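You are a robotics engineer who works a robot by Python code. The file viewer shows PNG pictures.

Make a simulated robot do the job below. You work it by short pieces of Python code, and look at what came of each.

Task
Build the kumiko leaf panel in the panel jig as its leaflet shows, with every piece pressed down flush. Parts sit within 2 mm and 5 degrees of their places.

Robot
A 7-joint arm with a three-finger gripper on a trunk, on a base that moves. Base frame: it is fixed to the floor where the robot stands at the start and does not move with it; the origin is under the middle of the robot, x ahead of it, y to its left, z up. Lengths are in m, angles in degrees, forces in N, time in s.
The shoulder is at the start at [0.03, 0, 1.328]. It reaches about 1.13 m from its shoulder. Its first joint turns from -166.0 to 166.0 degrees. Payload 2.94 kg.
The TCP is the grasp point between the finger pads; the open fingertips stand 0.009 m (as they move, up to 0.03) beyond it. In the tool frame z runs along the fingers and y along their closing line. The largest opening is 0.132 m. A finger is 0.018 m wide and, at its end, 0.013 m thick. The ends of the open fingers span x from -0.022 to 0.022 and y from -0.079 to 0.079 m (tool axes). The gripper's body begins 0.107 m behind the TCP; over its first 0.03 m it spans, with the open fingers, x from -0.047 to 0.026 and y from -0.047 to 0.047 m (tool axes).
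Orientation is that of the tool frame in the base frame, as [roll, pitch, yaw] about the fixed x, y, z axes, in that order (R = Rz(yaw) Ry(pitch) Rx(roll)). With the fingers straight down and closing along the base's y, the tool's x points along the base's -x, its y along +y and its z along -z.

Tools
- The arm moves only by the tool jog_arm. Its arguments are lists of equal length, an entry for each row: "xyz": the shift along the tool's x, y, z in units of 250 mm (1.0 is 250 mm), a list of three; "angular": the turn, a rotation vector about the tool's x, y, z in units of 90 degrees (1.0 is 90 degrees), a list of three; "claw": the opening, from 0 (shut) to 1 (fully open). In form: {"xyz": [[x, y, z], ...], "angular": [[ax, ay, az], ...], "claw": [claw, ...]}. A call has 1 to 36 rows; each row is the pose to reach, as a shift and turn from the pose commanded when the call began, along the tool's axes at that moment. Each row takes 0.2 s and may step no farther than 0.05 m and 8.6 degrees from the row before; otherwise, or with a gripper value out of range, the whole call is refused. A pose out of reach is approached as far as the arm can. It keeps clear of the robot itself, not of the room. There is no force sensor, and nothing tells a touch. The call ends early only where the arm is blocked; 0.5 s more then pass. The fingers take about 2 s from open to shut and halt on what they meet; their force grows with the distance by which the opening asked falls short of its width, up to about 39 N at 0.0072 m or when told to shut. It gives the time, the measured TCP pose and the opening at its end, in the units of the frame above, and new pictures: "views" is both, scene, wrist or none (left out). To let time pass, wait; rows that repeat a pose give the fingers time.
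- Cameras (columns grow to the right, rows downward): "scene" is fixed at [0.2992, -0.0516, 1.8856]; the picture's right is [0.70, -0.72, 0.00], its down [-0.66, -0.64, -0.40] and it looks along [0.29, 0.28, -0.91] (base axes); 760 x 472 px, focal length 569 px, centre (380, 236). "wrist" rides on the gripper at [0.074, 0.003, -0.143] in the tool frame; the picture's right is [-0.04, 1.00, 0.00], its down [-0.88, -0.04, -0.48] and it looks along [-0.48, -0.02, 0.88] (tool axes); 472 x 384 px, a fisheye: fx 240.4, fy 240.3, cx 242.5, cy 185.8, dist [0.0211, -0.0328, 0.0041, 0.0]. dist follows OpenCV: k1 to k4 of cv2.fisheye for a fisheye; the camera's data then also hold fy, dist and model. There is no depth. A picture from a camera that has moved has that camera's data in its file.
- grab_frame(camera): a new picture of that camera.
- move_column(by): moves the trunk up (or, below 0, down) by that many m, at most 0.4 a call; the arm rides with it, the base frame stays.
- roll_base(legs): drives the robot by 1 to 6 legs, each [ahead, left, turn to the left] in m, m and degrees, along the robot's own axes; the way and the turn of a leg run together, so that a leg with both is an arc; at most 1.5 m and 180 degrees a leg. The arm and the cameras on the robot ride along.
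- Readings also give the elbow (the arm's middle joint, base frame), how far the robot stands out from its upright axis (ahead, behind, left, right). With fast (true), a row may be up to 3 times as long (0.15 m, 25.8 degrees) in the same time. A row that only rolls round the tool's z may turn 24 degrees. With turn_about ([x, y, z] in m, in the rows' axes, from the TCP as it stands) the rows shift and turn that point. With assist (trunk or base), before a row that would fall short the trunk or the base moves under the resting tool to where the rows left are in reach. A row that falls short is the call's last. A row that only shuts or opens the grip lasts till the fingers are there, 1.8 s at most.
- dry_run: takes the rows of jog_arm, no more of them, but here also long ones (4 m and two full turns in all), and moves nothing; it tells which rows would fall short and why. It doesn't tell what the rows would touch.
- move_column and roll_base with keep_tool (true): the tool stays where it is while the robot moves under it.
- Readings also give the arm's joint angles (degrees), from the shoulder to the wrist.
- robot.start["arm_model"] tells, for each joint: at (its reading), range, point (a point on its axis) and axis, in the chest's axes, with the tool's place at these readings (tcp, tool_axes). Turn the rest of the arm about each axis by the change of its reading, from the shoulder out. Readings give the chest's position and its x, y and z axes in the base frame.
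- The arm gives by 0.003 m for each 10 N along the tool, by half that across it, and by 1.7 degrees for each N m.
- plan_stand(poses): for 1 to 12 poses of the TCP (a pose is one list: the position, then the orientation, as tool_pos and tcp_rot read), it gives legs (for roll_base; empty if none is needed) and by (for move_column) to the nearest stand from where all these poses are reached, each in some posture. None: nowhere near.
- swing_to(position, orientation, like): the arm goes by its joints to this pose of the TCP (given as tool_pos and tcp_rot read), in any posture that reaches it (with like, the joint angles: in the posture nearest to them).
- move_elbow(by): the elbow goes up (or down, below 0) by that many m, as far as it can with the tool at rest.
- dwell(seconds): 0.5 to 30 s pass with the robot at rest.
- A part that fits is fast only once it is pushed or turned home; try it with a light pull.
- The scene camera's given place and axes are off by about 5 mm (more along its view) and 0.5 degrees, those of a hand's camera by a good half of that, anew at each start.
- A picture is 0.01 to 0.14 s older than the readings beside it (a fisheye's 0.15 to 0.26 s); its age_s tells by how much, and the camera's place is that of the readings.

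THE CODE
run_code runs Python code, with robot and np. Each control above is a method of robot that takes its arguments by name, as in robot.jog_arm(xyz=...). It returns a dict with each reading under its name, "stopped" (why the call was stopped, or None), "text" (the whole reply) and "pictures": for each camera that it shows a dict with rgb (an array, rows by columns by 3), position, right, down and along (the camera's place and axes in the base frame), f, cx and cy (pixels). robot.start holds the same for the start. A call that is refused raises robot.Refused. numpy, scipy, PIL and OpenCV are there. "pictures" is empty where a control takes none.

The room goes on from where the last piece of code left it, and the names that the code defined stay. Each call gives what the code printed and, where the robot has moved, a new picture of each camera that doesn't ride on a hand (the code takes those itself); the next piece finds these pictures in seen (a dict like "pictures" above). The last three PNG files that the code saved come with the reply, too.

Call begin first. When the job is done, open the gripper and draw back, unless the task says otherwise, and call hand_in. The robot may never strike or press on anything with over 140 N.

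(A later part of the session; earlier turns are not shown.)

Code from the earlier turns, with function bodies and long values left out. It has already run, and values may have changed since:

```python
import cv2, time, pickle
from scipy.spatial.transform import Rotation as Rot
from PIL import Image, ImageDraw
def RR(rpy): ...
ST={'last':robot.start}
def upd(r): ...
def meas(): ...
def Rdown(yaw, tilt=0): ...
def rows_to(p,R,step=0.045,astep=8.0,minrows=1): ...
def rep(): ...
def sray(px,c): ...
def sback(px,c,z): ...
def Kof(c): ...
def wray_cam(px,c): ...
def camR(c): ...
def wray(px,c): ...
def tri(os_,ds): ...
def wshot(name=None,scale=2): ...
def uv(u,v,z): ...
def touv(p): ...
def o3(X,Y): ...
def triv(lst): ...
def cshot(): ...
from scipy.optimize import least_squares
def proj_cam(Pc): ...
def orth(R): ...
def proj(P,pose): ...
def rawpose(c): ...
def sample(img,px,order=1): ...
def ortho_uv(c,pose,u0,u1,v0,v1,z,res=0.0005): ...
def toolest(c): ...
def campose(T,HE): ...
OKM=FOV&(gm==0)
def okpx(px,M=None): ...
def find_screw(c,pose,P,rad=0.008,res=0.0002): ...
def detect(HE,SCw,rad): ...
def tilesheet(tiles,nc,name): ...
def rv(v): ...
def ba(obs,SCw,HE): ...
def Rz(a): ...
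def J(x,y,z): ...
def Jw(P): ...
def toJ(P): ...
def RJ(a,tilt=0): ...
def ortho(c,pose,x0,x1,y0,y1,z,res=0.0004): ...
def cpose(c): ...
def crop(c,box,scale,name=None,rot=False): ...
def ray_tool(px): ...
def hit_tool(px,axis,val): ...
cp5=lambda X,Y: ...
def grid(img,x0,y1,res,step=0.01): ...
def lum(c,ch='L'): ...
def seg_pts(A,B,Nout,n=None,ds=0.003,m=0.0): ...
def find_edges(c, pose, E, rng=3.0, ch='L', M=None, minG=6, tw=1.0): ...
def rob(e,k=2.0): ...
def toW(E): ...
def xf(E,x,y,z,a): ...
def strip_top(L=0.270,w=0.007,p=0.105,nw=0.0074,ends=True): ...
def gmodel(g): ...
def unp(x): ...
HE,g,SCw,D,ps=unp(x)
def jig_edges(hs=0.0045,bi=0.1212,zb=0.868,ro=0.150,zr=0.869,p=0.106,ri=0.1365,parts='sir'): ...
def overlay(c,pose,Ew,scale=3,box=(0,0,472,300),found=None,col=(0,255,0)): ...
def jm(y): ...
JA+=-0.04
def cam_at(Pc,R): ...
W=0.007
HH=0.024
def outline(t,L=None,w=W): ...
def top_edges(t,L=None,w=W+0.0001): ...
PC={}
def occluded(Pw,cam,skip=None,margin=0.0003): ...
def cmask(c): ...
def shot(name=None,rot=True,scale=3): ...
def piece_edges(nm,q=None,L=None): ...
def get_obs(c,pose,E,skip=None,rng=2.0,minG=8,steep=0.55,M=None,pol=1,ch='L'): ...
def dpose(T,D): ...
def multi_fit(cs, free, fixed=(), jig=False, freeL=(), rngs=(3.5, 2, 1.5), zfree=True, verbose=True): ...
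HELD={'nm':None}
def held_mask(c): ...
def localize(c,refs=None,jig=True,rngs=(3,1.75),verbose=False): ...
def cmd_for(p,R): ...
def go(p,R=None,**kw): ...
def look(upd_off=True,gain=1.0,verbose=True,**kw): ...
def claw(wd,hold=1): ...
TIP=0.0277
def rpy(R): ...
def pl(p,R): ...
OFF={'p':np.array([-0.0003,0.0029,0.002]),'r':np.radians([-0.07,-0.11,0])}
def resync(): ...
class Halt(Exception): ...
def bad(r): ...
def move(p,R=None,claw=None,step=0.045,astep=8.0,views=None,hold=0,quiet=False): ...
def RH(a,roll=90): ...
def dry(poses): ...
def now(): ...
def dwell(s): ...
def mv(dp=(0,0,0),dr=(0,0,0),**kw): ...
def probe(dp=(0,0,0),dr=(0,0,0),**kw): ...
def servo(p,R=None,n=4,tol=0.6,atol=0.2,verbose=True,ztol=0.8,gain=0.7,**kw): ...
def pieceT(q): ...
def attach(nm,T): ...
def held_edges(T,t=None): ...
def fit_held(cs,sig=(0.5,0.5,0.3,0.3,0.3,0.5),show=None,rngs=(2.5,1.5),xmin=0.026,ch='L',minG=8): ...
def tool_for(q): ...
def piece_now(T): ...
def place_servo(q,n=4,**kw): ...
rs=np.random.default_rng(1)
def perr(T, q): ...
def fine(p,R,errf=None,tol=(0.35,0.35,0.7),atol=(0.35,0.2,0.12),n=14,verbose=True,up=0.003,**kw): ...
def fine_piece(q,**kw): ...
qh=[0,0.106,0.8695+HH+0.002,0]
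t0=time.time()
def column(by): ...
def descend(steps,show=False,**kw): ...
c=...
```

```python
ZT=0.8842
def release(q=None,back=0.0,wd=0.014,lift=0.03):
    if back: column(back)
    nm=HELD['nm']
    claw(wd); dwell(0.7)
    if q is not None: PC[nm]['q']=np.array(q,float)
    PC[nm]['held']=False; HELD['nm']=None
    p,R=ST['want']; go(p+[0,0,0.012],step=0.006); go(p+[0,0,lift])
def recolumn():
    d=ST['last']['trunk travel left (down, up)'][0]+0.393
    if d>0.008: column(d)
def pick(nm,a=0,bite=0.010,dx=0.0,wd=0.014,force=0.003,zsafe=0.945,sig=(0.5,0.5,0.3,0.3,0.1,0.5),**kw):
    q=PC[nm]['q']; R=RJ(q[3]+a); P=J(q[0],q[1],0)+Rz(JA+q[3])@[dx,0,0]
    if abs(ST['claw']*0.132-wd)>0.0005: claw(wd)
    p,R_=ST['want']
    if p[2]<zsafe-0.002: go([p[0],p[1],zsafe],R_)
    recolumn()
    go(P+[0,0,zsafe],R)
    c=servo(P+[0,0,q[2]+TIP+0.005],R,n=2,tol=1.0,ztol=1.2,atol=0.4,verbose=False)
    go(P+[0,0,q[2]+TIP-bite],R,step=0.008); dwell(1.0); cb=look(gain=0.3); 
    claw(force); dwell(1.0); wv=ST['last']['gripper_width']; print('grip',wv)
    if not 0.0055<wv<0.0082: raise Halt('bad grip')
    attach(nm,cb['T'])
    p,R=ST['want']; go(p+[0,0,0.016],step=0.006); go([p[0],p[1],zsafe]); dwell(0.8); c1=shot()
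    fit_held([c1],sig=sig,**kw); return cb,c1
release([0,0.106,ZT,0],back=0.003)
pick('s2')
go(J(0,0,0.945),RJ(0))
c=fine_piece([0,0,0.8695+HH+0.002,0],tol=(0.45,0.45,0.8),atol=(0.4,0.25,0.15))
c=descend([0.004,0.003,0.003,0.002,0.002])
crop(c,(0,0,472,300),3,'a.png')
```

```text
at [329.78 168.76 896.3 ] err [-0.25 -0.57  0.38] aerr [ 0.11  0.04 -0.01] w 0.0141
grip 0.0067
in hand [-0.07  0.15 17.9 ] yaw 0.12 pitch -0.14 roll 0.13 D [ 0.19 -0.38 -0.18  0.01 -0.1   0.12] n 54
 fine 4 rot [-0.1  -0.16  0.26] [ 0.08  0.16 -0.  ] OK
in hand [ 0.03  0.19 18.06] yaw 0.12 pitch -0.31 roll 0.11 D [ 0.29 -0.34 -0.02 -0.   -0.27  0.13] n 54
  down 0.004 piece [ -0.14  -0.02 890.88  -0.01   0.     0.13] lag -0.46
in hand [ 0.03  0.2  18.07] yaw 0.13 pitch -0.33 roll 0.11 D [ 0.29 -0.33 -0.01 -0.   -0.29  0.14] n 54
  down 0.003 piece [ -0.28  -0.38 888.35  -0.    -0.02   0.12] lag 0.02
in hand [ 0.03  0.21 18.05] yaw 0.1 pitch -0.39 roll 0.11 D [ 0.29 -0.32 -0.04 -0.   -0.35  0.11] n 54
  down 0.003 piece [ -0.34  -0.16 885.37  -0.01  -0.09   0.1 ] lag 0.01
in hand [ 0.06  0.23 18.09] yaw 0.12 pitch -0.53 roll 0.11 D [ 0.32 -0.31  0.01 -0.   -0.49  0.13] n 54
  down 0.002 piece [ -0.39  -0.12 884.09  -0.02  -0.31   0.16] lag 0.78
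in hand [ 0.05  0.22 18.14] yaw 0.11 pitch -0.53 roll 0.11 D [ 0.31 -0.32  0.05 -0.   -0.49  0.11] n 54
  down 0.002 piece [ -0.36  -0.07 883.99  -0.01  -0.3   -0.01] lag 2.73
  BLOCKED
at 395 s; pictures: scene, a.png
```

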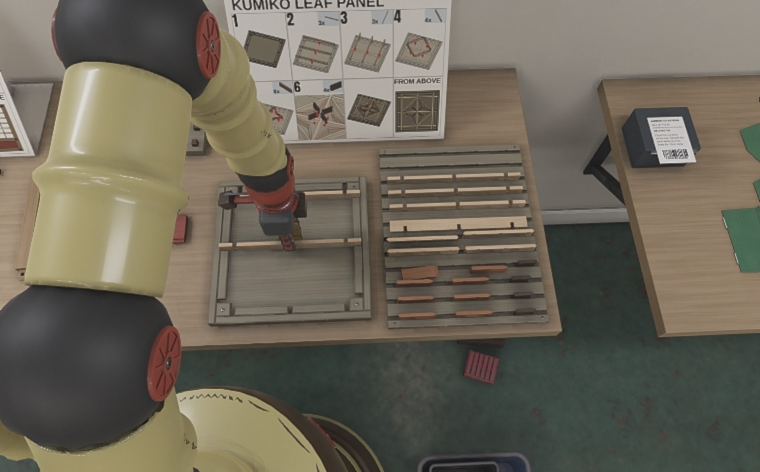

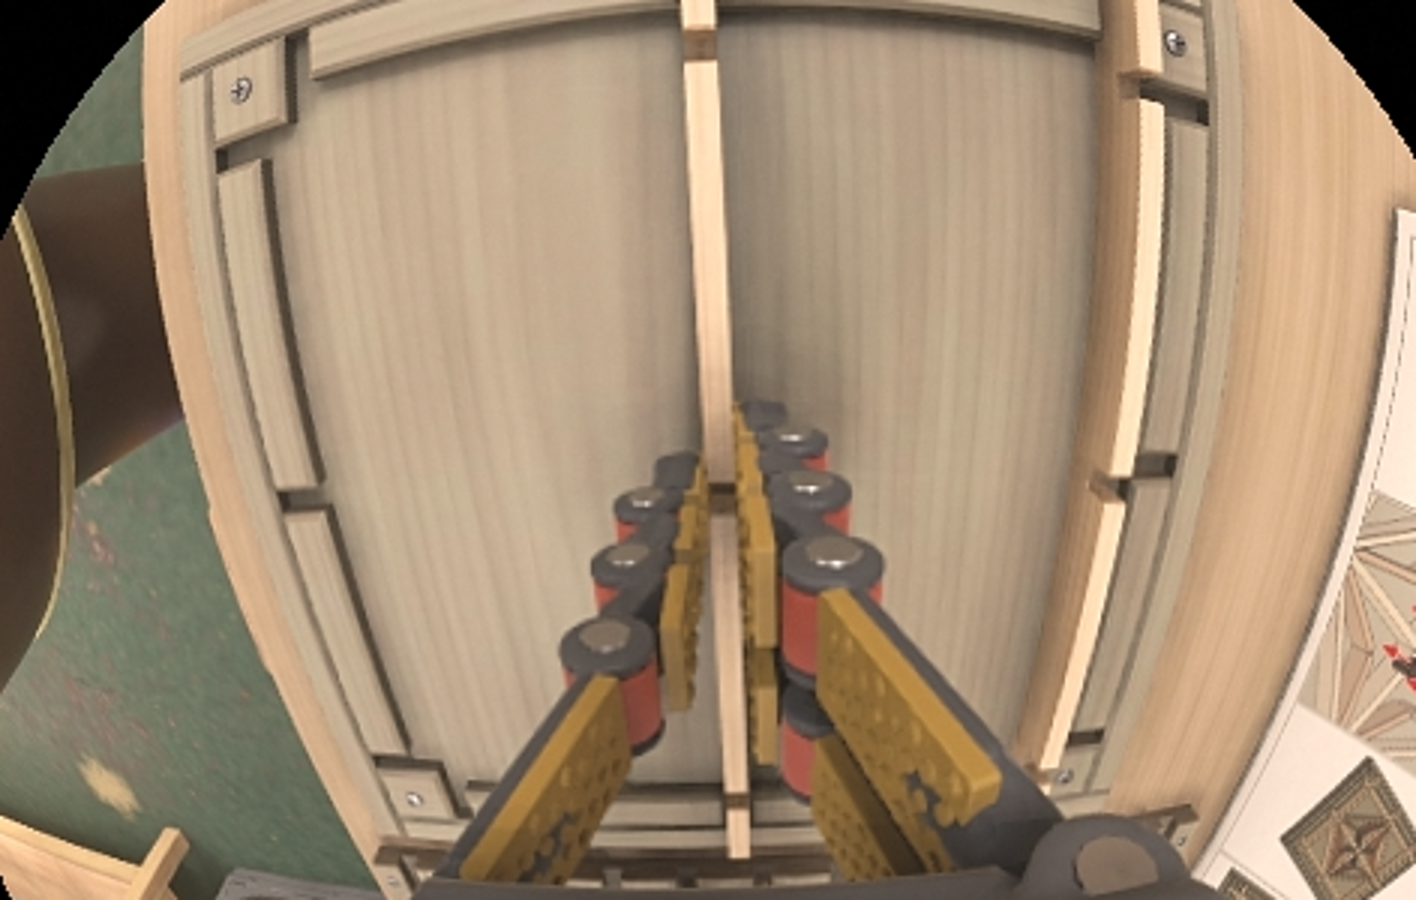

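```python
release([0,0,ZT,0],back=0.002)
pick('s3')
go(J(0,-0.106,0.945),RJ(0))
c=fine_piece([0,-0.106,0.8695+HH+0.002,0],tol=(0.45,0.45,0.8),atol=(0.4,0.25,0.15))
c=descend([0.004,0.003,0.003,0.002,0.002])
crop(c,(0,0,472,300),3,'a.png')
```

```text
at [330.13 137.8  895.4 ] err [ 0.1   0.51 -0.51] aerr [-0.01 -0.08 -0.16] w 0.0138
grip 0.0068
in hand [ 0.4   0.17 17.31] yaw 0.07 pitch -0.11 roll -0.01 D [ 0.28  0.68  0.13 -0.   -0.2   0.23] n 52
 fine 11 rot [ 0.25 -0.01  0.09] [ 0.24 -0.09  0.  ] OK
in hand [ 0.45  0.23 17.24] yaw 0.1 pitch -0.16 roll -0.01 D [ 0.32  0.74  0.06 -0.01 -0.24  0.26] n 52
  down 0.004 piece [   0.25 -106.55  891.86   -0.04   -0.12    0.23] lag 0.28
in hand [ 0.46  0.23 17.26] yaw 0.1 pitch -0.17 roll -0.01 D [ 0.33  0.74  0.07 -0.01 -0.25  0.26] n 52
  down 0.003 piece [   0.04 -106.18  888.92   -0.08   -0.15    0.18] lag 0.36
in hand [ 0.47  0.24 17.25] yaw 0.1 pitch -0.19 roll -0.01 D [ 0.34  0.75  0.06 -0.01 -0.27  0.26] n 52
  down 0.003 piece [  -0.14 -106.18  885.84   -0.08   -0.19    0.13] lag 0.28
in hand [ 0.46  0.25 17.23] yaw 0.08 pitch -0.22 roll -0.01 D [ 0.33  0.76  0.05 -0.01 -0.31  0.24] n 52
  down 0.002 piece [  -0.25 -106.2   884.4    -0.09   -0.2     0.13] lag 0.82
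in hand [ 0.46  0.24 17.21] yaw 0.09 pitch -0.22 roll -0.01 D [ 0.33  0.75  0.03 -0.01 -0.3   0.25] n 52
  down 0.002 piece [  -0.23 -106.19  884.35   -0.09   -0.2     0.1 ] lag 2.75
  BLOCKED
at 453 s; pictures: scene, a.png
```

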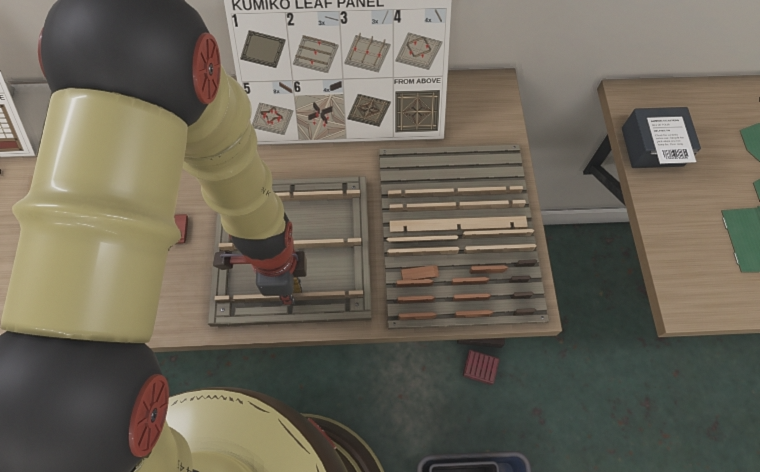

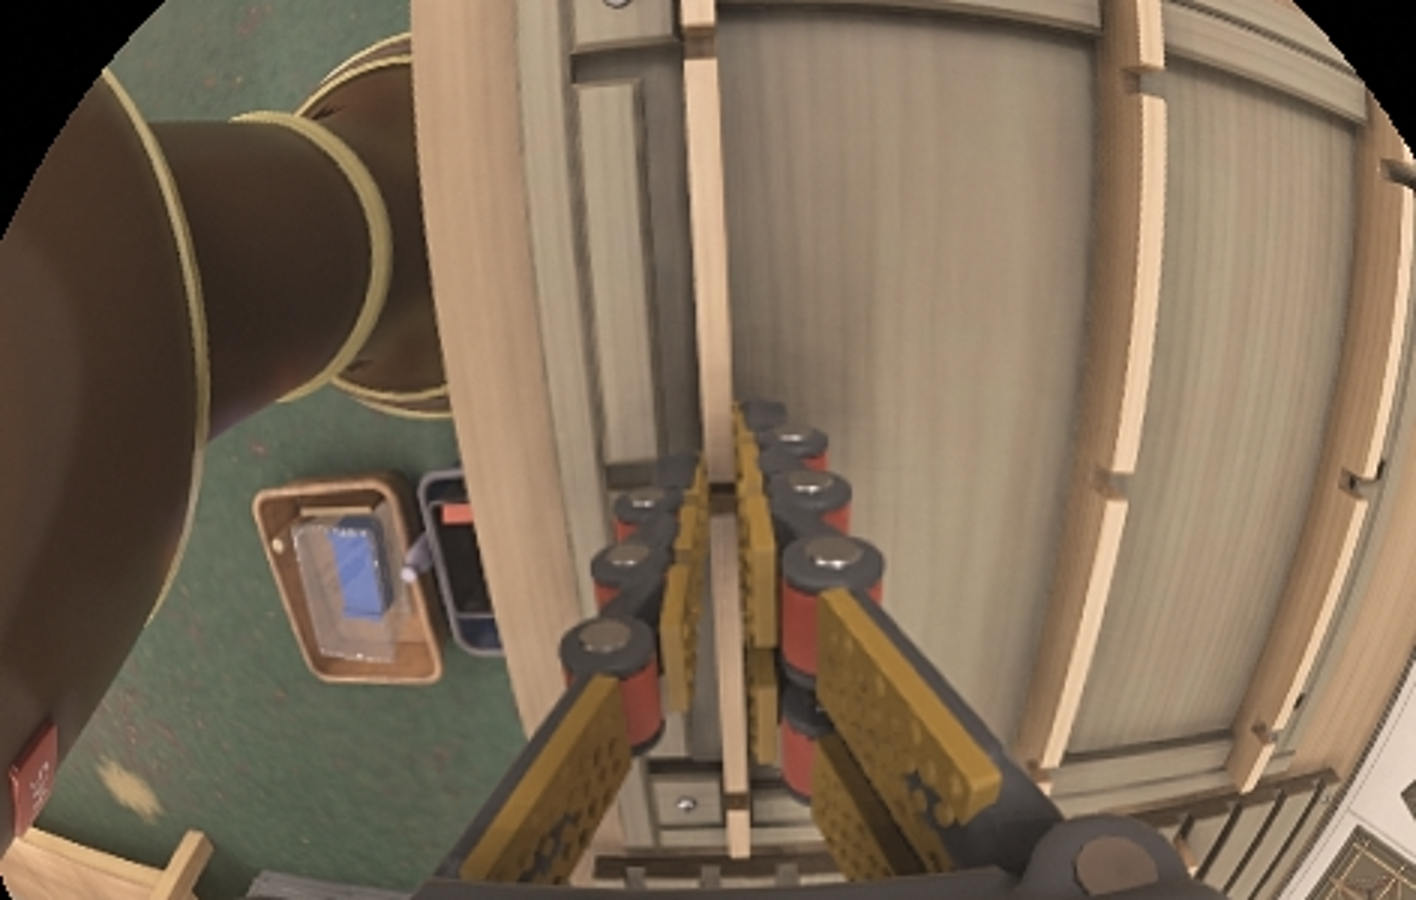

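```python
release([0,-0.106,ZT,0],back=0.002)
go(J(0,-0.08,0.97),RJ(0)); recolumn()
print(dry([(J(-0.2,-0.05,0.98),RJ(0)),(J(-0.45,-0.12,0.98),RJ(0))]))
claw(0.132)
go(J(-0.2,-0.05,0.98),RJ(0)); go(J(-0.42,-0.13,0.98),RJ(0)); dwell(1); ce=[shot('a.png',False)]
print(ST['last']['text'])
for X in (-0.40,-0.45,-0.5):
    print(X,dry([(J(X,-0.15,0.95),RJ(0)),(J(X,-0.20,0.93),RH(0,30)),(J(X,-0.24,0.90),RH(0,60)),(J(X,-0.24,0.86),RH(0)),(J(X,-0.20,0.854),RH(0))]))
```

```text
would fall short: row 2 (row 2: the arm would meet the robot's body; short by 0.116 m and 0.0 degrees; no clear posture reaches the last pose from here; it does with the base -0.141 m ahead and 0.141 to the left; it does with the tool turned by [-1.0, 30.0, 0.0] degrees about the base axes; with assist the robot looks for a place from which the rows are in reach)
Traceback (most recent call last):
  File "code39", line 6, in <module>
    go(J(-0.2,-0.05,0.98),RJ(0)); go(J(-0.42,-0.13,0.98),RJ(0)); dwell(1); ce=[shot('a.png',False)]
                                  ~~^^^^^^^^^^^^^^^^^^^^^^^^^^^
  File "code22", line 34, in go
    return move(*cmd_for(np.array(p,float),R),**kw)
  File "code24", line 19, in move
    resync(); raise Halt(r['text'])
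              ^^^^^^^^^^^^^^^^^^^^^
Halt: time: 464.9
tool_pos: [0.1861, 0.5179, 0.9798]
tcp_rot: [-180.0, 0.0, 136.9]
gripper_width: 0.1317
joint angles: [-83.3, 21.4, 34.9, 105.3, 0.1, 18.3, 126.2]
elbow: [0.1656, 0.3461, 1.6281]
out of reach, approached as far as the arm can: row 4 (row 4: the arm would meet the robot's body; short by 0.012 m and 0.0 degrees)
joints allow a turn about the tool's z of: [40.0, -290.0]
trunk travel left (down, up): [-0.393, 0.147]
robot x, y, heading: [0.0996, 0.0553, -0.0]
stands out: [0.27, 0.298, 0.541, 0.27]
chest position: [0.1019, 0.062, 1.3296]
chest axes: [[1.0, 0.0001, -0.001], [-0.0001, 1.0, -0.005], [0.001, 0.005, 1.0]]
at 465 s; pictures: scene
```

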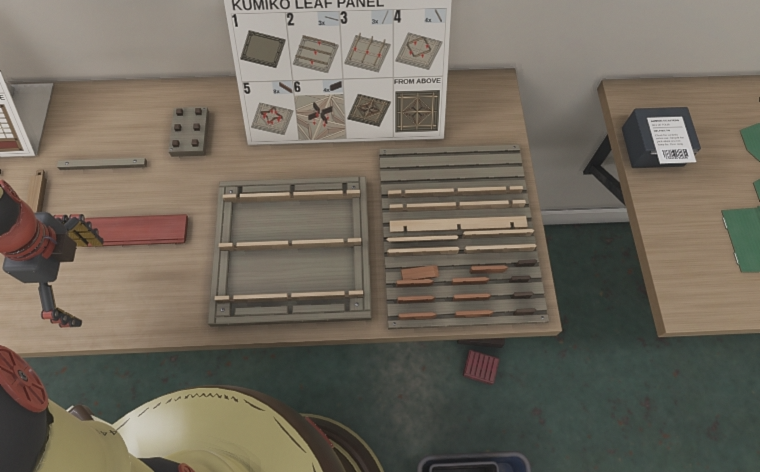

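```python
go(J(-0.2,-0.05,1.0),RJ(0))
r=upd(robot.roll_base(legs=[[0,0,70]],keep_tool=True)); print(r['text']); resync()
print(dry([(J(-0.45,-0.12,0.98),RJ(0))]))
```

```text
time: 477.1
tool_pos: [0.3058, 0.4676, 1.0011]
tcp_rot: [180.0, -0.2, 138.2]
gripper_width: 0.1317
joint angles: [8.4, 14.9, 36.9, 110.4, 0.7, 17.6, 104.1]
elbow: [0.2287, 0.3122, 1.6507]
trunk travel left (down, up): [-0.395, 0.145]
robot x, y, heading: [0.1005, 0.0559, 71.2]
stands out: [0.544, 0.297, 0.291, 0.27]
chest position: [0.1016, 0.0608, 1.3306]
chest axes: [[0.3226, 0.9465, -0.0042], [-0.9465, 0.3226, -0.0004], [0.0009, 0.0041, 1.0]]
every row is in reach
at 477 s; pictures: scene
```

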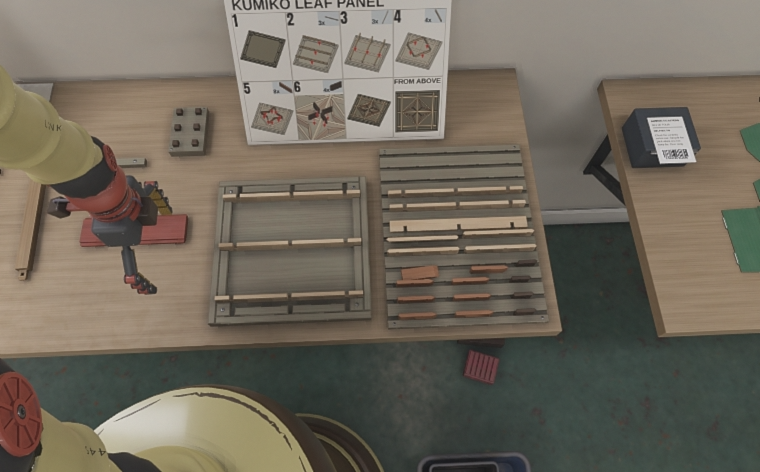

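```python
go(J(-0.42,-0.13,0.98),RJ(0)); dwell(1); ce=[shot('a.png',False)]
print(ST['last']['text'])
for X in (-0.40,-0.45,-0.5):
  for a in (0,):
    print(X,dry([(J(X,-0.15,0.95),RJ(a)),(J(X,-0.20,0.93),RH(a,30)),(J(X,-0.24,0.90),RH(a,60)),(J(X,-0.24,0.86),RH(a)),(J(X,-0.20,0.854),RH(a))]))
print(dry([(J(0.0,0,1.0),RJ(0)),(J(0.45,-0.15,0.89),RJ(0)),(J(0.33,0.11,0.89),RJ(0))]))
```

```text
time: 480.2
tool_pos: [0.1016, 0.5545, 0.9791]
tcp_rot: [-180.0, 0.0, 136.5]
gripper_width: 0.1317
joint angles: [-19.9, 20.6, 36.6, 103.7, 0.2, 19.0, 134.3]
elbow: [0.1047, 0.3735, 1.6284]
trunk travel left (down, up): [-0.395, 0.145]
robot x, y, heading: [0.1005, 0.056, 71.2]
stands out: [0.56, 0.297, 0.295, 0.27]
chest position: [0.0996, 0.0625, 1.3295]
chest axes: [[0.3229, 0.9464, -0.0043], [-0.9464, 0.3229, -0.0023], [-0.0008, 0.0049, 1.0]]
-0.4 would fall short: row 2, 3, 4, 5 (row 2: joint 3, 7 at its end (1 is at the shoulder); short by 0.03 m and 17.0 degrees; another posture of the arm reaches the last pose; with assist the robot looks for a place from which the rows are in reach)
-0.45 would fall short: row 2, 3, 4, 5 (row 2: joint 3, 7 at its end (1 is at the shoulder); short by 0.029 m and 17.0 degrees; another posture of the arm reaches the last pose; with assist the robot looks for a place from which the rows are in reach)
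-0.5 would fall short: row 2, 3, 4, 5 (row 2: joint 3, 7 at its end (1 is at the shoulder); short by 0.029 m and 16.0 degrees; another posture of the arm reaches the last pose; with assist the robot looks for a place from which the rows are in reach)
every row is in reach
at 480 s; pictures: scene, a.png
```

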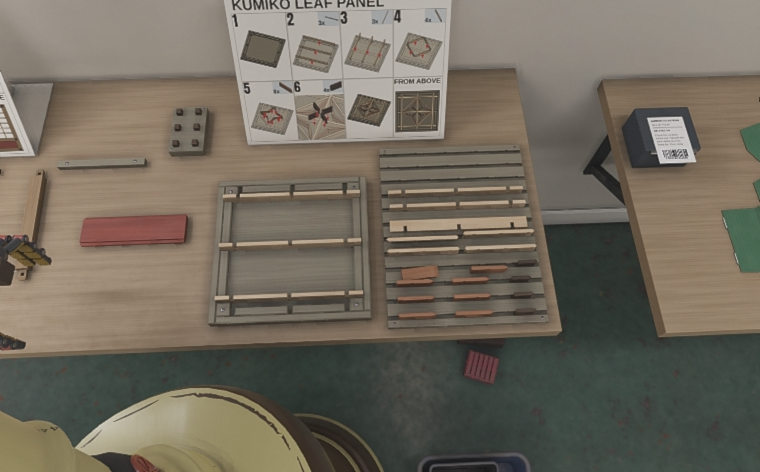

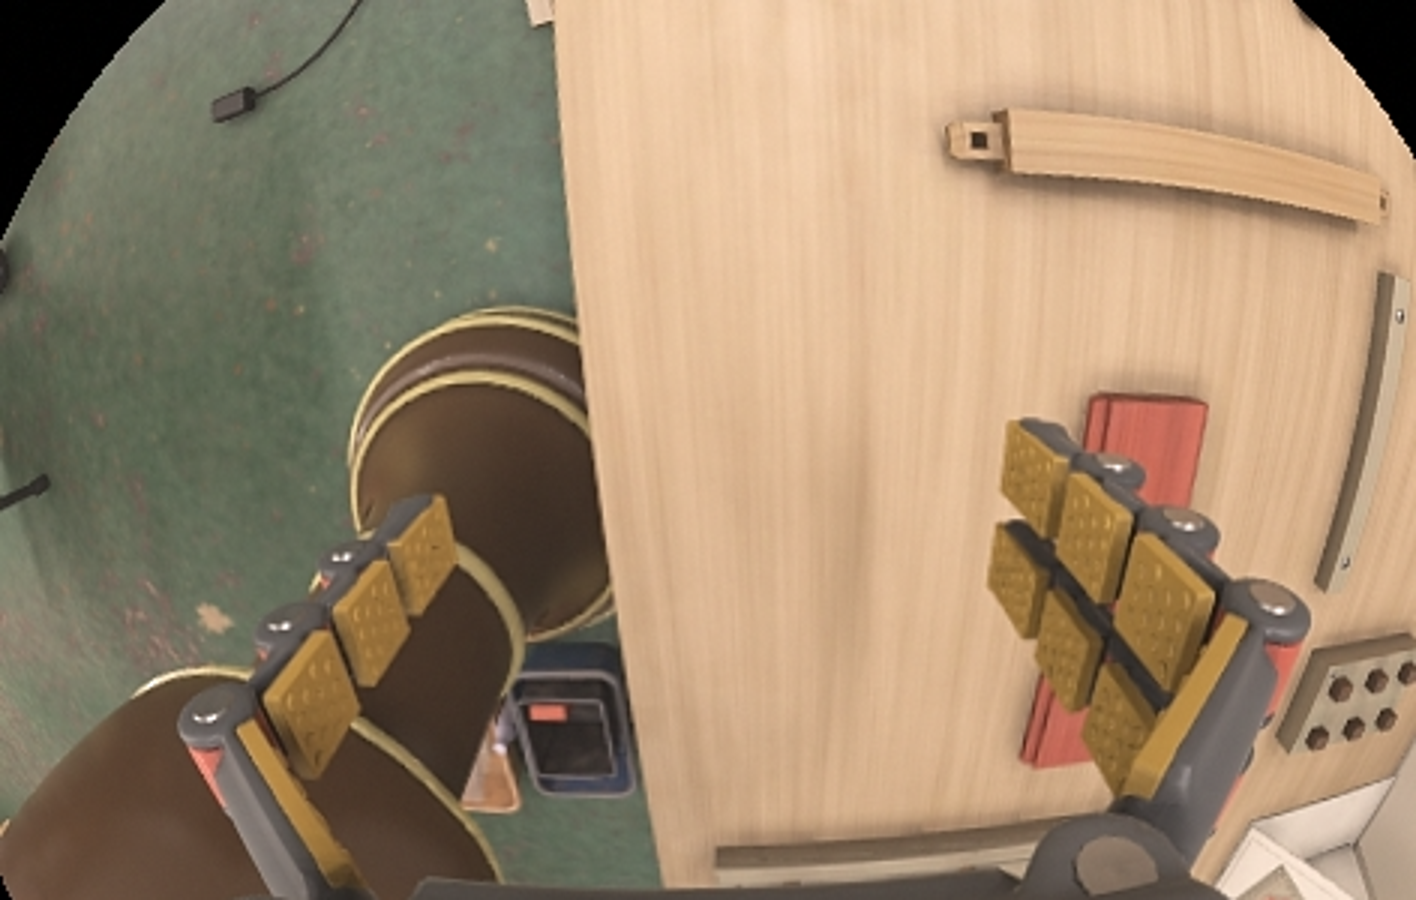

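```python
go(J(-0.42,-0.13,0.98),RJ(90)); dwell(1); ce.append(shot())
go(J(-0.45,-0.15,0.96),RJ(180)); dwell(1); ce.append(shot())
print(ST['last']['joint angles'])
for X in (-0.40,-0.45,-0.5):
  for a in (180,):
    print(X,dry([(J(X,-0.15,0.95),RJ(a)),(J(X,-0.20,0.93),RH(a,30)),(J(X,-0.24,0.90),RH(a,60)),(J(X,-0.24,0.86),RH(a)),(J(X,-0.20,0.854),RH(a))]))
```

```text
[-24.4, 23.0, 37.8, 100.8, 0.0, 18.4, -41.3]
-0.4 every row is in reach
-0.45 every row is in reach
-0.5 every row is in reach
at 488 s; pictures: scene
```

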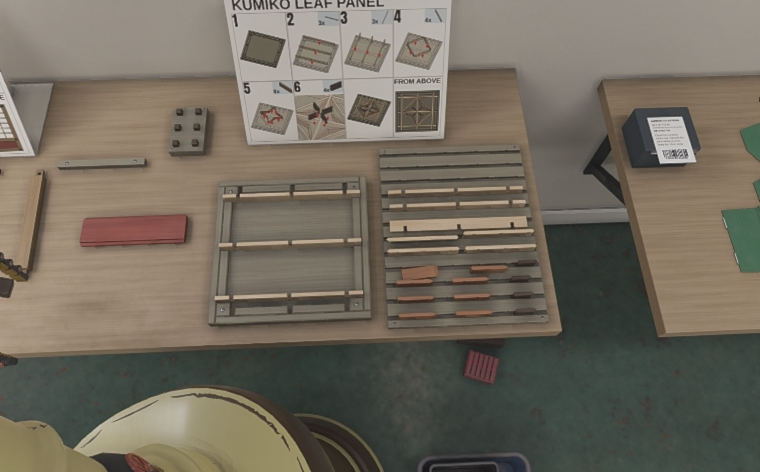

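```python
XS=-0.41
for X,Y,Z,a in [(-0.45,-0.18,0.90,180),(-0.45,-0.10,0.90,180),(-0.45,-0.05,0.92,180),(-0.41,-0.10,0.90,90),(-0.41,-0.02,0.93,90)]:
    go(J(X,Y,Z),RJ(a)); dwell(1); ce.append(shot())
def tedge(y): return toW(seg_pts((-0.6,y[0]*1e-3-0.19*y[1]*1e-3,y[2]*1e-3),(-0.22,y[0]*1e-3+0.19*y[1]*1e-3,y[2]*1e-3),(0,-1,0),n=60))
y=np.array([-186,0,850.])
for rng in (6,3,2):
    O=[]
    for c in ce:
        pose=cpose(c); q,nn,ok,g_=find_edges(c,pose,tedge(y),rng,M=OKM,minG=15)
        if toJ(pose[0])[1]>-0.187 and ok.sum()>5: O.append((pose,np.where(ok)[0],q[ok],nn[ok]))
    f=lambda y:np.concatenate([rob(((proj(tedge(y)[i,:3],p_)-q)*nn).sum(1)/0.7) for p_,i,q,nn in O])
    s=least_squares(f,y); y=s.x; print(y,len(O),np.sqrt(np.mean(s.fun**2)))
TEDGE=y.copy()
# touch test, fingers at 30 mm
go(J(XS,-0.12,0.90),RJ(90)); claw(0.030); dwell(0.5)
go(J(XS,-0.12,0.8855),RJ(90),step=0.008); dwell(1)
def zread(n=1):
    c=shot(); return toolest(c)[0][2],c
for i in range(9):
    z,c=zread(); print(round(ST['want'][0][2]*1000,1),round(z*1000,1),c['w'])
    if z-ST['want'][0][2]>0.003: break
    column(-0.0012); dwell(0.5)
crop(c,(130,80,350,300),4,'a.png')
go(J(XS,-0.12,0.92),RJ(90)); recolumn()
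```

```text
[-185.2279    0.9504  848.944 ] 6 0.785892139065337
[-185.2273    1.104   848.8463] 7 0.7776802345081253
[-185.2271    1.1023  848.849 ] 7 0.7763481245380205
885.5 884.8 0.0297
884.3 883.5 0.0297
883.1 882.4 0.0297
881.9 880.5 0.0297
880.7 881.3 0.0297
879.5 878.6 0.0292
878.3 879.4 0.0292
877.1 879.4 0.0292
875.9 879.4 0.0292
at 517 s; pictures: scene, a.png
```

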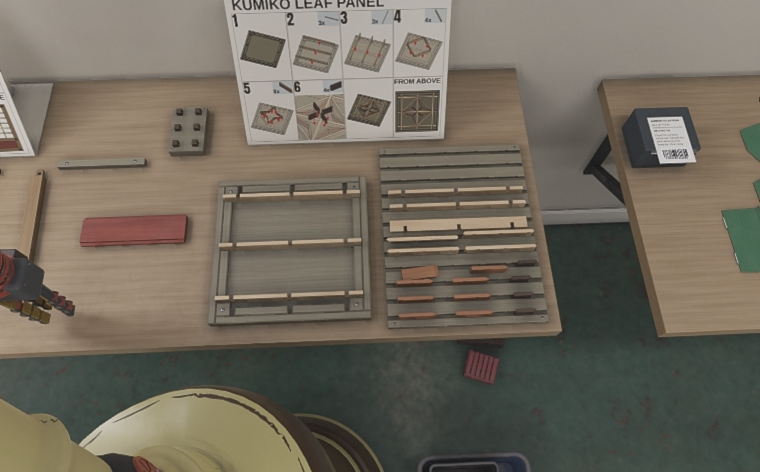

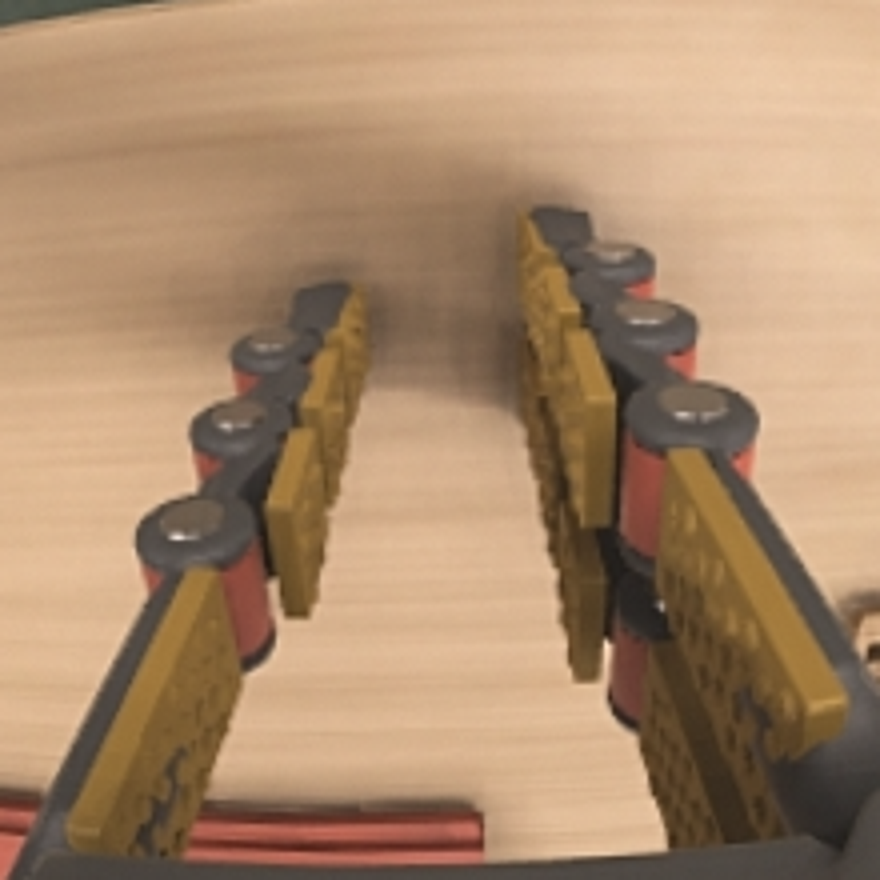

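```python
ZTAB=0.8497; YE=-0.1852
def travel(p,R,z=0.97):
    p0,R0=ST['want']
    if p0[2]<z-0.002: go([p0[0],p0[1],z],R0)
    a=toJ(p0); b=toJ(p)
    if min(a[0],b[0])<-0.2 and max(a[0],b[0])>0.0: go(J(-0.1,0.0,z),Rot.from_matrix([R0,R]).mean().as_matrix())
    go([p[0],p[1],z],R)
go(J(XS,-0.12,0.97),RJ(180)); claw(0.014)
travel(J(0.33,0.0735,0),RJ(180))
pick('s5',a=180,bite=0.008)
travel(J(-0.45,-0.15,0),RJ(180))
print(dry([(J(-0.45,-0.14,0.92),RH(180,-20)),(J(-0.45,-0.14,0.887),RH(180,-35))]),ST['last']['joint angles'])
```

```text
at [330.69  74.66 898.05] err [-0.26  1.09  0.13] aerr [0.03 0.06 0.23] w 0.0135
grip 0.0068
in hand [ 0.56  0.38 20.19] yaw 0.16 pitch 0.16 roll -0.03 D [ 0.28 -0.72  0.35  0.    0.1  -0.07] n 53
every row is in reach [-23.8, 20.0, 40.7, 98.8, 0.5, 20.3, -42.6]
at 544 s; pictures: scene
```

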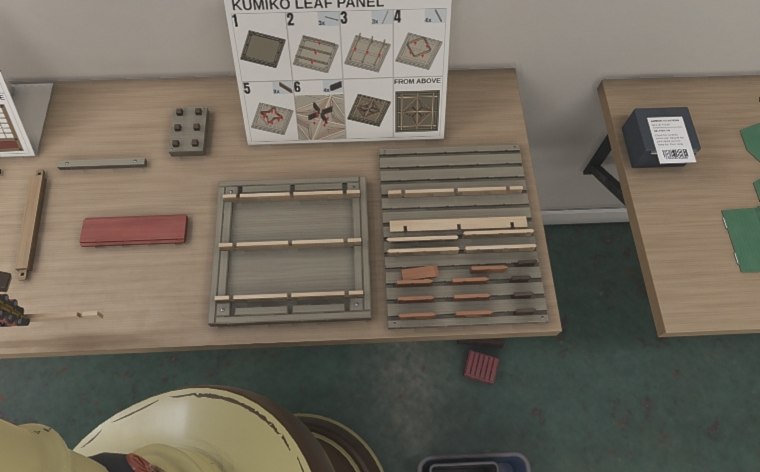

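```python
def nservo(p,R,n=2,**kw):
    # no landmarks: correct by the readings only
    for i in range(n):
        go(p,R,**kw); dwell(0.8); c=shot(); T=toolest(c); c['T']=T; c['pose']=campose(T,HE)
        e=Rz(JA).T@(T[0]-p)*1000; a=Rz(JA).T@Rot.from_matrix(T[1]@R.T).as_rotvec(degrees=True)
        OFF['p']+=0.6*(T[0]-ST['cp']-OFF['p']); OFF['r']+=0.4*(Rot.from_matrix(T[1]@ST['cR'].T).as_rotvec()-OFF['r'])
        if np.abs(e).max()<0.7: break
    print(' n-servo err',np.round(e,2),np.round(a,2)); return c
def lay_down(X,Yb=-0.160,a=180,roll=-35):
    R=RH(a,roll); hp,hR=HELD['T']
    cor=[R@(hp+hR@np.array([0,s_*W/2,-HH])) for s_ in (1,-1)]; low=min(cor,key=lambda v:v[2])
    p=J(X,Yb,ZTAB+0.0003)-low
    go(p+[0,0,0.04],R); nservo(p+[0,0,0.006],R)
    go(p,R,step=0.003); dwell(0.5)
    claw(0.013); dwell(0.5); c1=shot()
    go(p-R[:,2]*0.014,R,step=0.002); dwell(0.5); c2=shot()
    nm=HELD['nm']; HELD['nm']=None; PC[nm]['held']=True
    go(p-R[:,2]*0.05,R); return c1,c2
c1,c2=lay_down(-0.45)
go(J(-0.45,-0.15,0.93),RJ(180)); claw(0.036); dwell(0.7); c3=shot()
Image.fromarray(np.hstack([np.array(crop(k,(170,0,320,290),3)) for k in (c1,c2,c3)])).save('a.png')
grid(ortho(c3,cpose(c3),-0.62,-0.28,-0.20,-0.10,0.8567,0.00025),-0.62,-0.10,0.00025,0.02).save('b.png')
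```

```text
n-servo err [-1.2   0.9  -0.92] [-0.39 -0.16 -0.02]
at 559 s; pictures: scene, a.png, b.png
```

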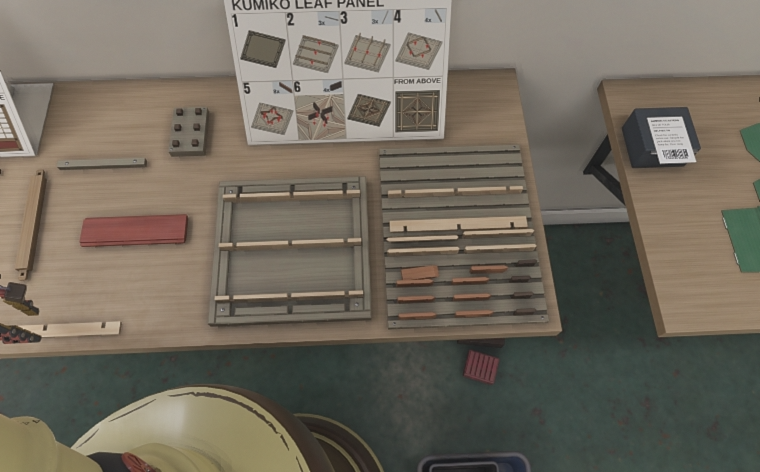

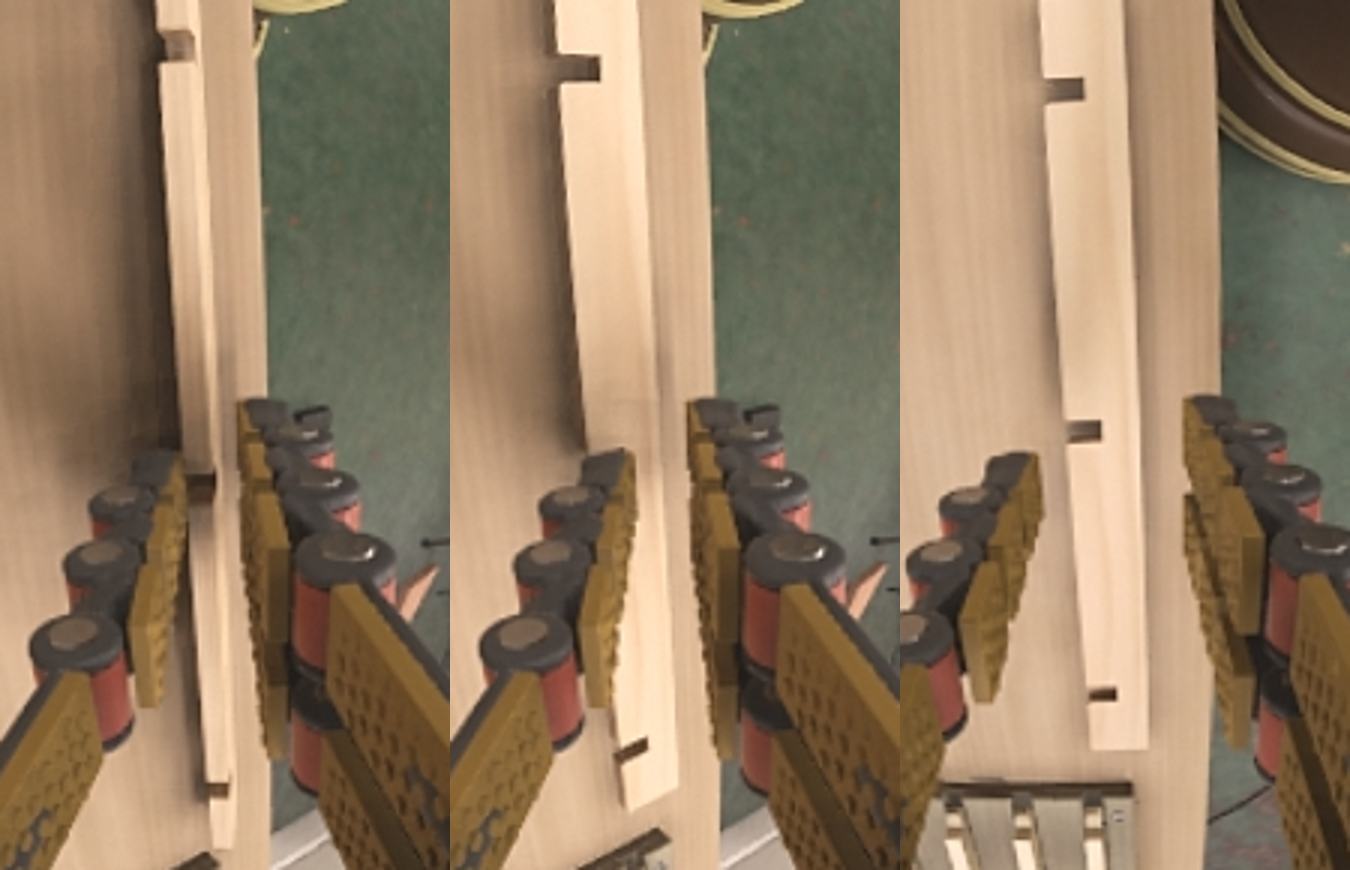

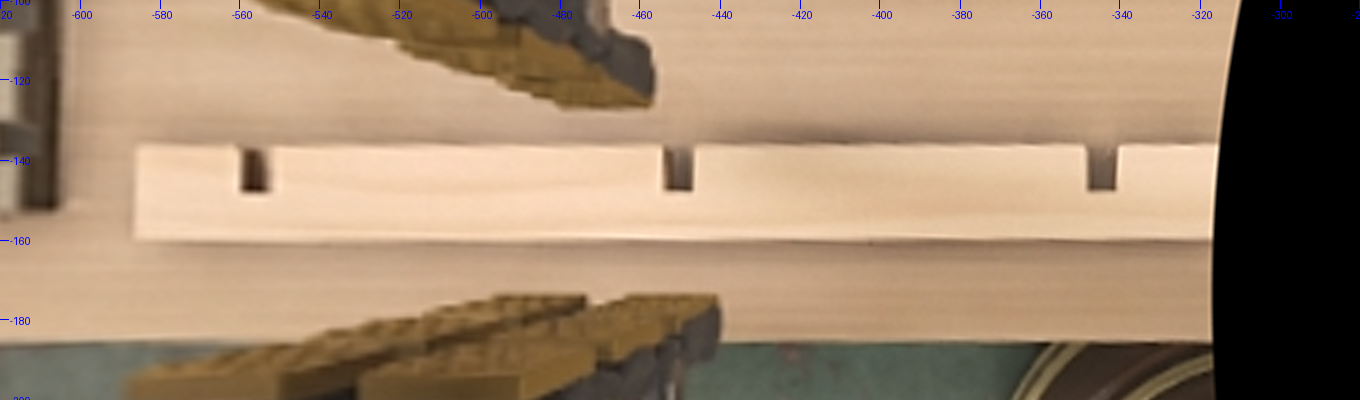

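```python
def wide_pick(X,Y,ang,zsurf,wd=0.034,clear=0.001,force=0.021):
    R=RJ(ang); 
    if abs(ST['claw']*0.132-wd)>0.0005: claw(wd)
    nservo(J(X,Y,zsurf+0.0298+0.014),R)
    nservo(J(X,Y,zsurf+0.0298+clear),R,n=1,step=0.005)
    claw(force); dwell(0.8); w_=ST['last']['gripper_width']; print('wide grip',w_)
    if not 0.022<w_<0.0255: raise Halt('bad wide grip')
def edge_gap(c,X0,X1):
    # table edge and the outer edge of the lying piece, from one view (mm)
    pose=cpose(c); out=[]
    for yg,z in ((YE,0.8489),):
        E=toW(seg_pts((X0,yg,z),(X1,yg,z),(0,-1,0),n=30))
        q,nn,ok,g_=find_edges(c,pose,E,4,M=cmask(c),minG=15); out.append((ok.sum()))
    return out
wide_pick(-0.45,-0.148,180,ZTAB)
p,R=ST['want']; go(p+[0,0,0.005],step=0.003)
c=nservo(J(-0.44,YE-0.009+0.012,ZTAB+0.0298+0.004),RJ(180),n=3,step=0.01)
grid(ortho(c,cpose(c),-0.60,-0.28,-0.21,-0.15,ZTAB+0.01,0.00025),-0.60,-0.15,0.00025,0.01).save('a.png')
crop(c,(140,0,350,290),4,'b.png')
```

```text
n-servo err [ 1.1  -0.03  0.33] [-0.11 -0.06  0.1 ]
 n-servo err [ 1.54  1.14 -0.07] [-0.11 -0.02  0.11]
wide grip 0.0235
 n-servo err [-0.62 -0.57 -0.64] [-0.17 -0.26  0.11]
at 571 s; pictures: scene, a.png, b.png
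```

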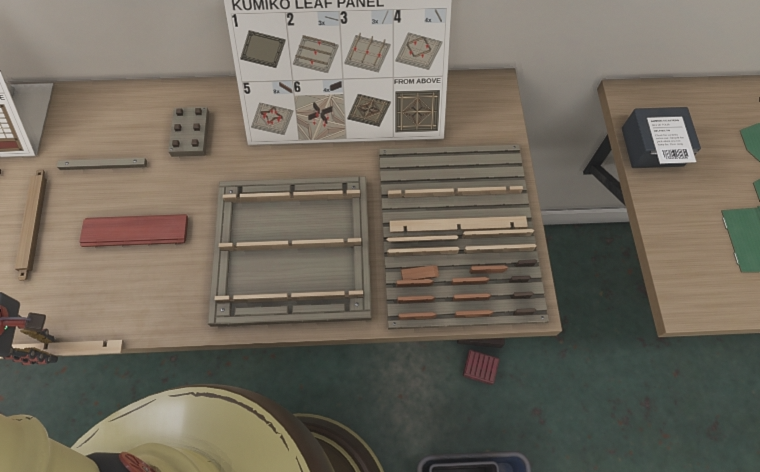

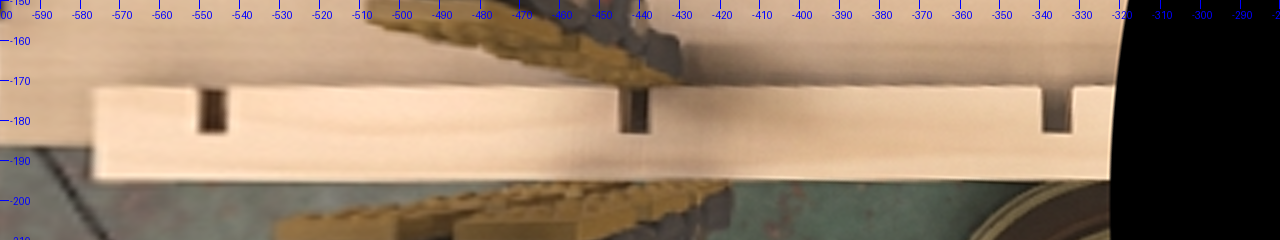

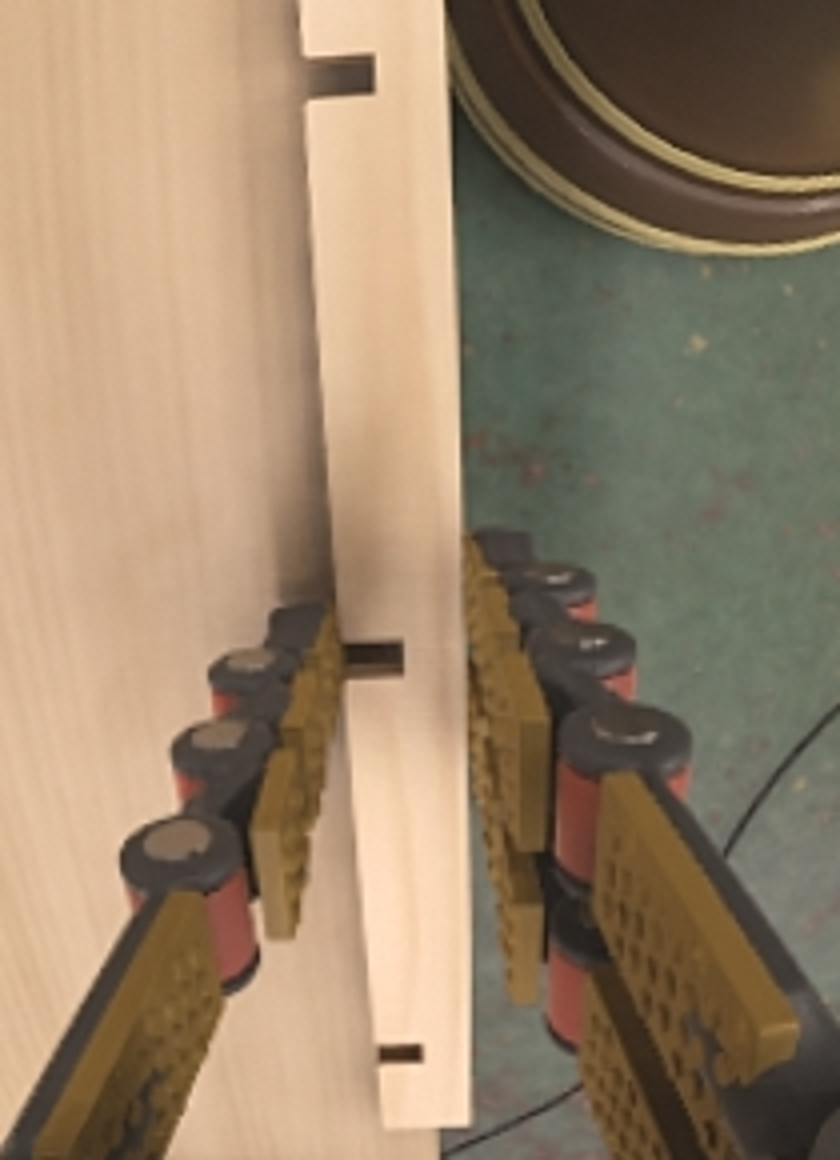

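```python
column(-0.0032); dwell(0.5)
claw(0.034); dwell(0.7)
p,R=ST['want']; go(p+[0,0,0.015],step=0.005); go(p+[0,0,0.04]); dwell(0.8); c=shot()
grid(ortho(c,cpose(c),-0.60,-0.28,-0.21,-0.15,ZTAB+0.007,0.00025),-0.60,-0.15,0.00025,0.01).save('a.png')
claw(0.018); recolumn()
XS=-0.40
go(J(XS,-0.20,0.93),RH(180,30)); go(J(XS,-0.245,0.90),RH(180,60)); go(J(XS,-0.245,0.8532),RH(180,90))
c=nservo(J(XS,-0.235,0.8532),RH(180,90)); print(ST['last']['text'])
crop(c,(0,0,472,300),3,'b.png')
```

```text
n-servo err [0.16 0.8  1.34] [ 0.24 -0.05  0.14]
time: 584.7
tool_pos: [0.0441, 0.4647, 0.8536]
tcp_rot: [-89.7, -0.1, -42.9]
gripper_width: 0.0184
joint angles: [-72.4, 50.9, 82.9, 52.0, -83.4, 89.6, 95.9]
elbow: [-0.1343, 0.2653, 1.2708]
trunk travel left (down, up): [-0.377, 0.163]
robot x, y, heading: [0.1005, 0.0559, 71.2]
stands out: [0.404, 0.297, 0.389, 0.27]
chest position: [0.0966, 0.0605, 1.3127]
chest axes: [[0.3229, 0.9464, -0.002], [-0.9464, 0.3229, -0.0042], [-0.0033, 0.0032, 1.0]]
at 585 s; pictures: scene, a.png, b.png
```

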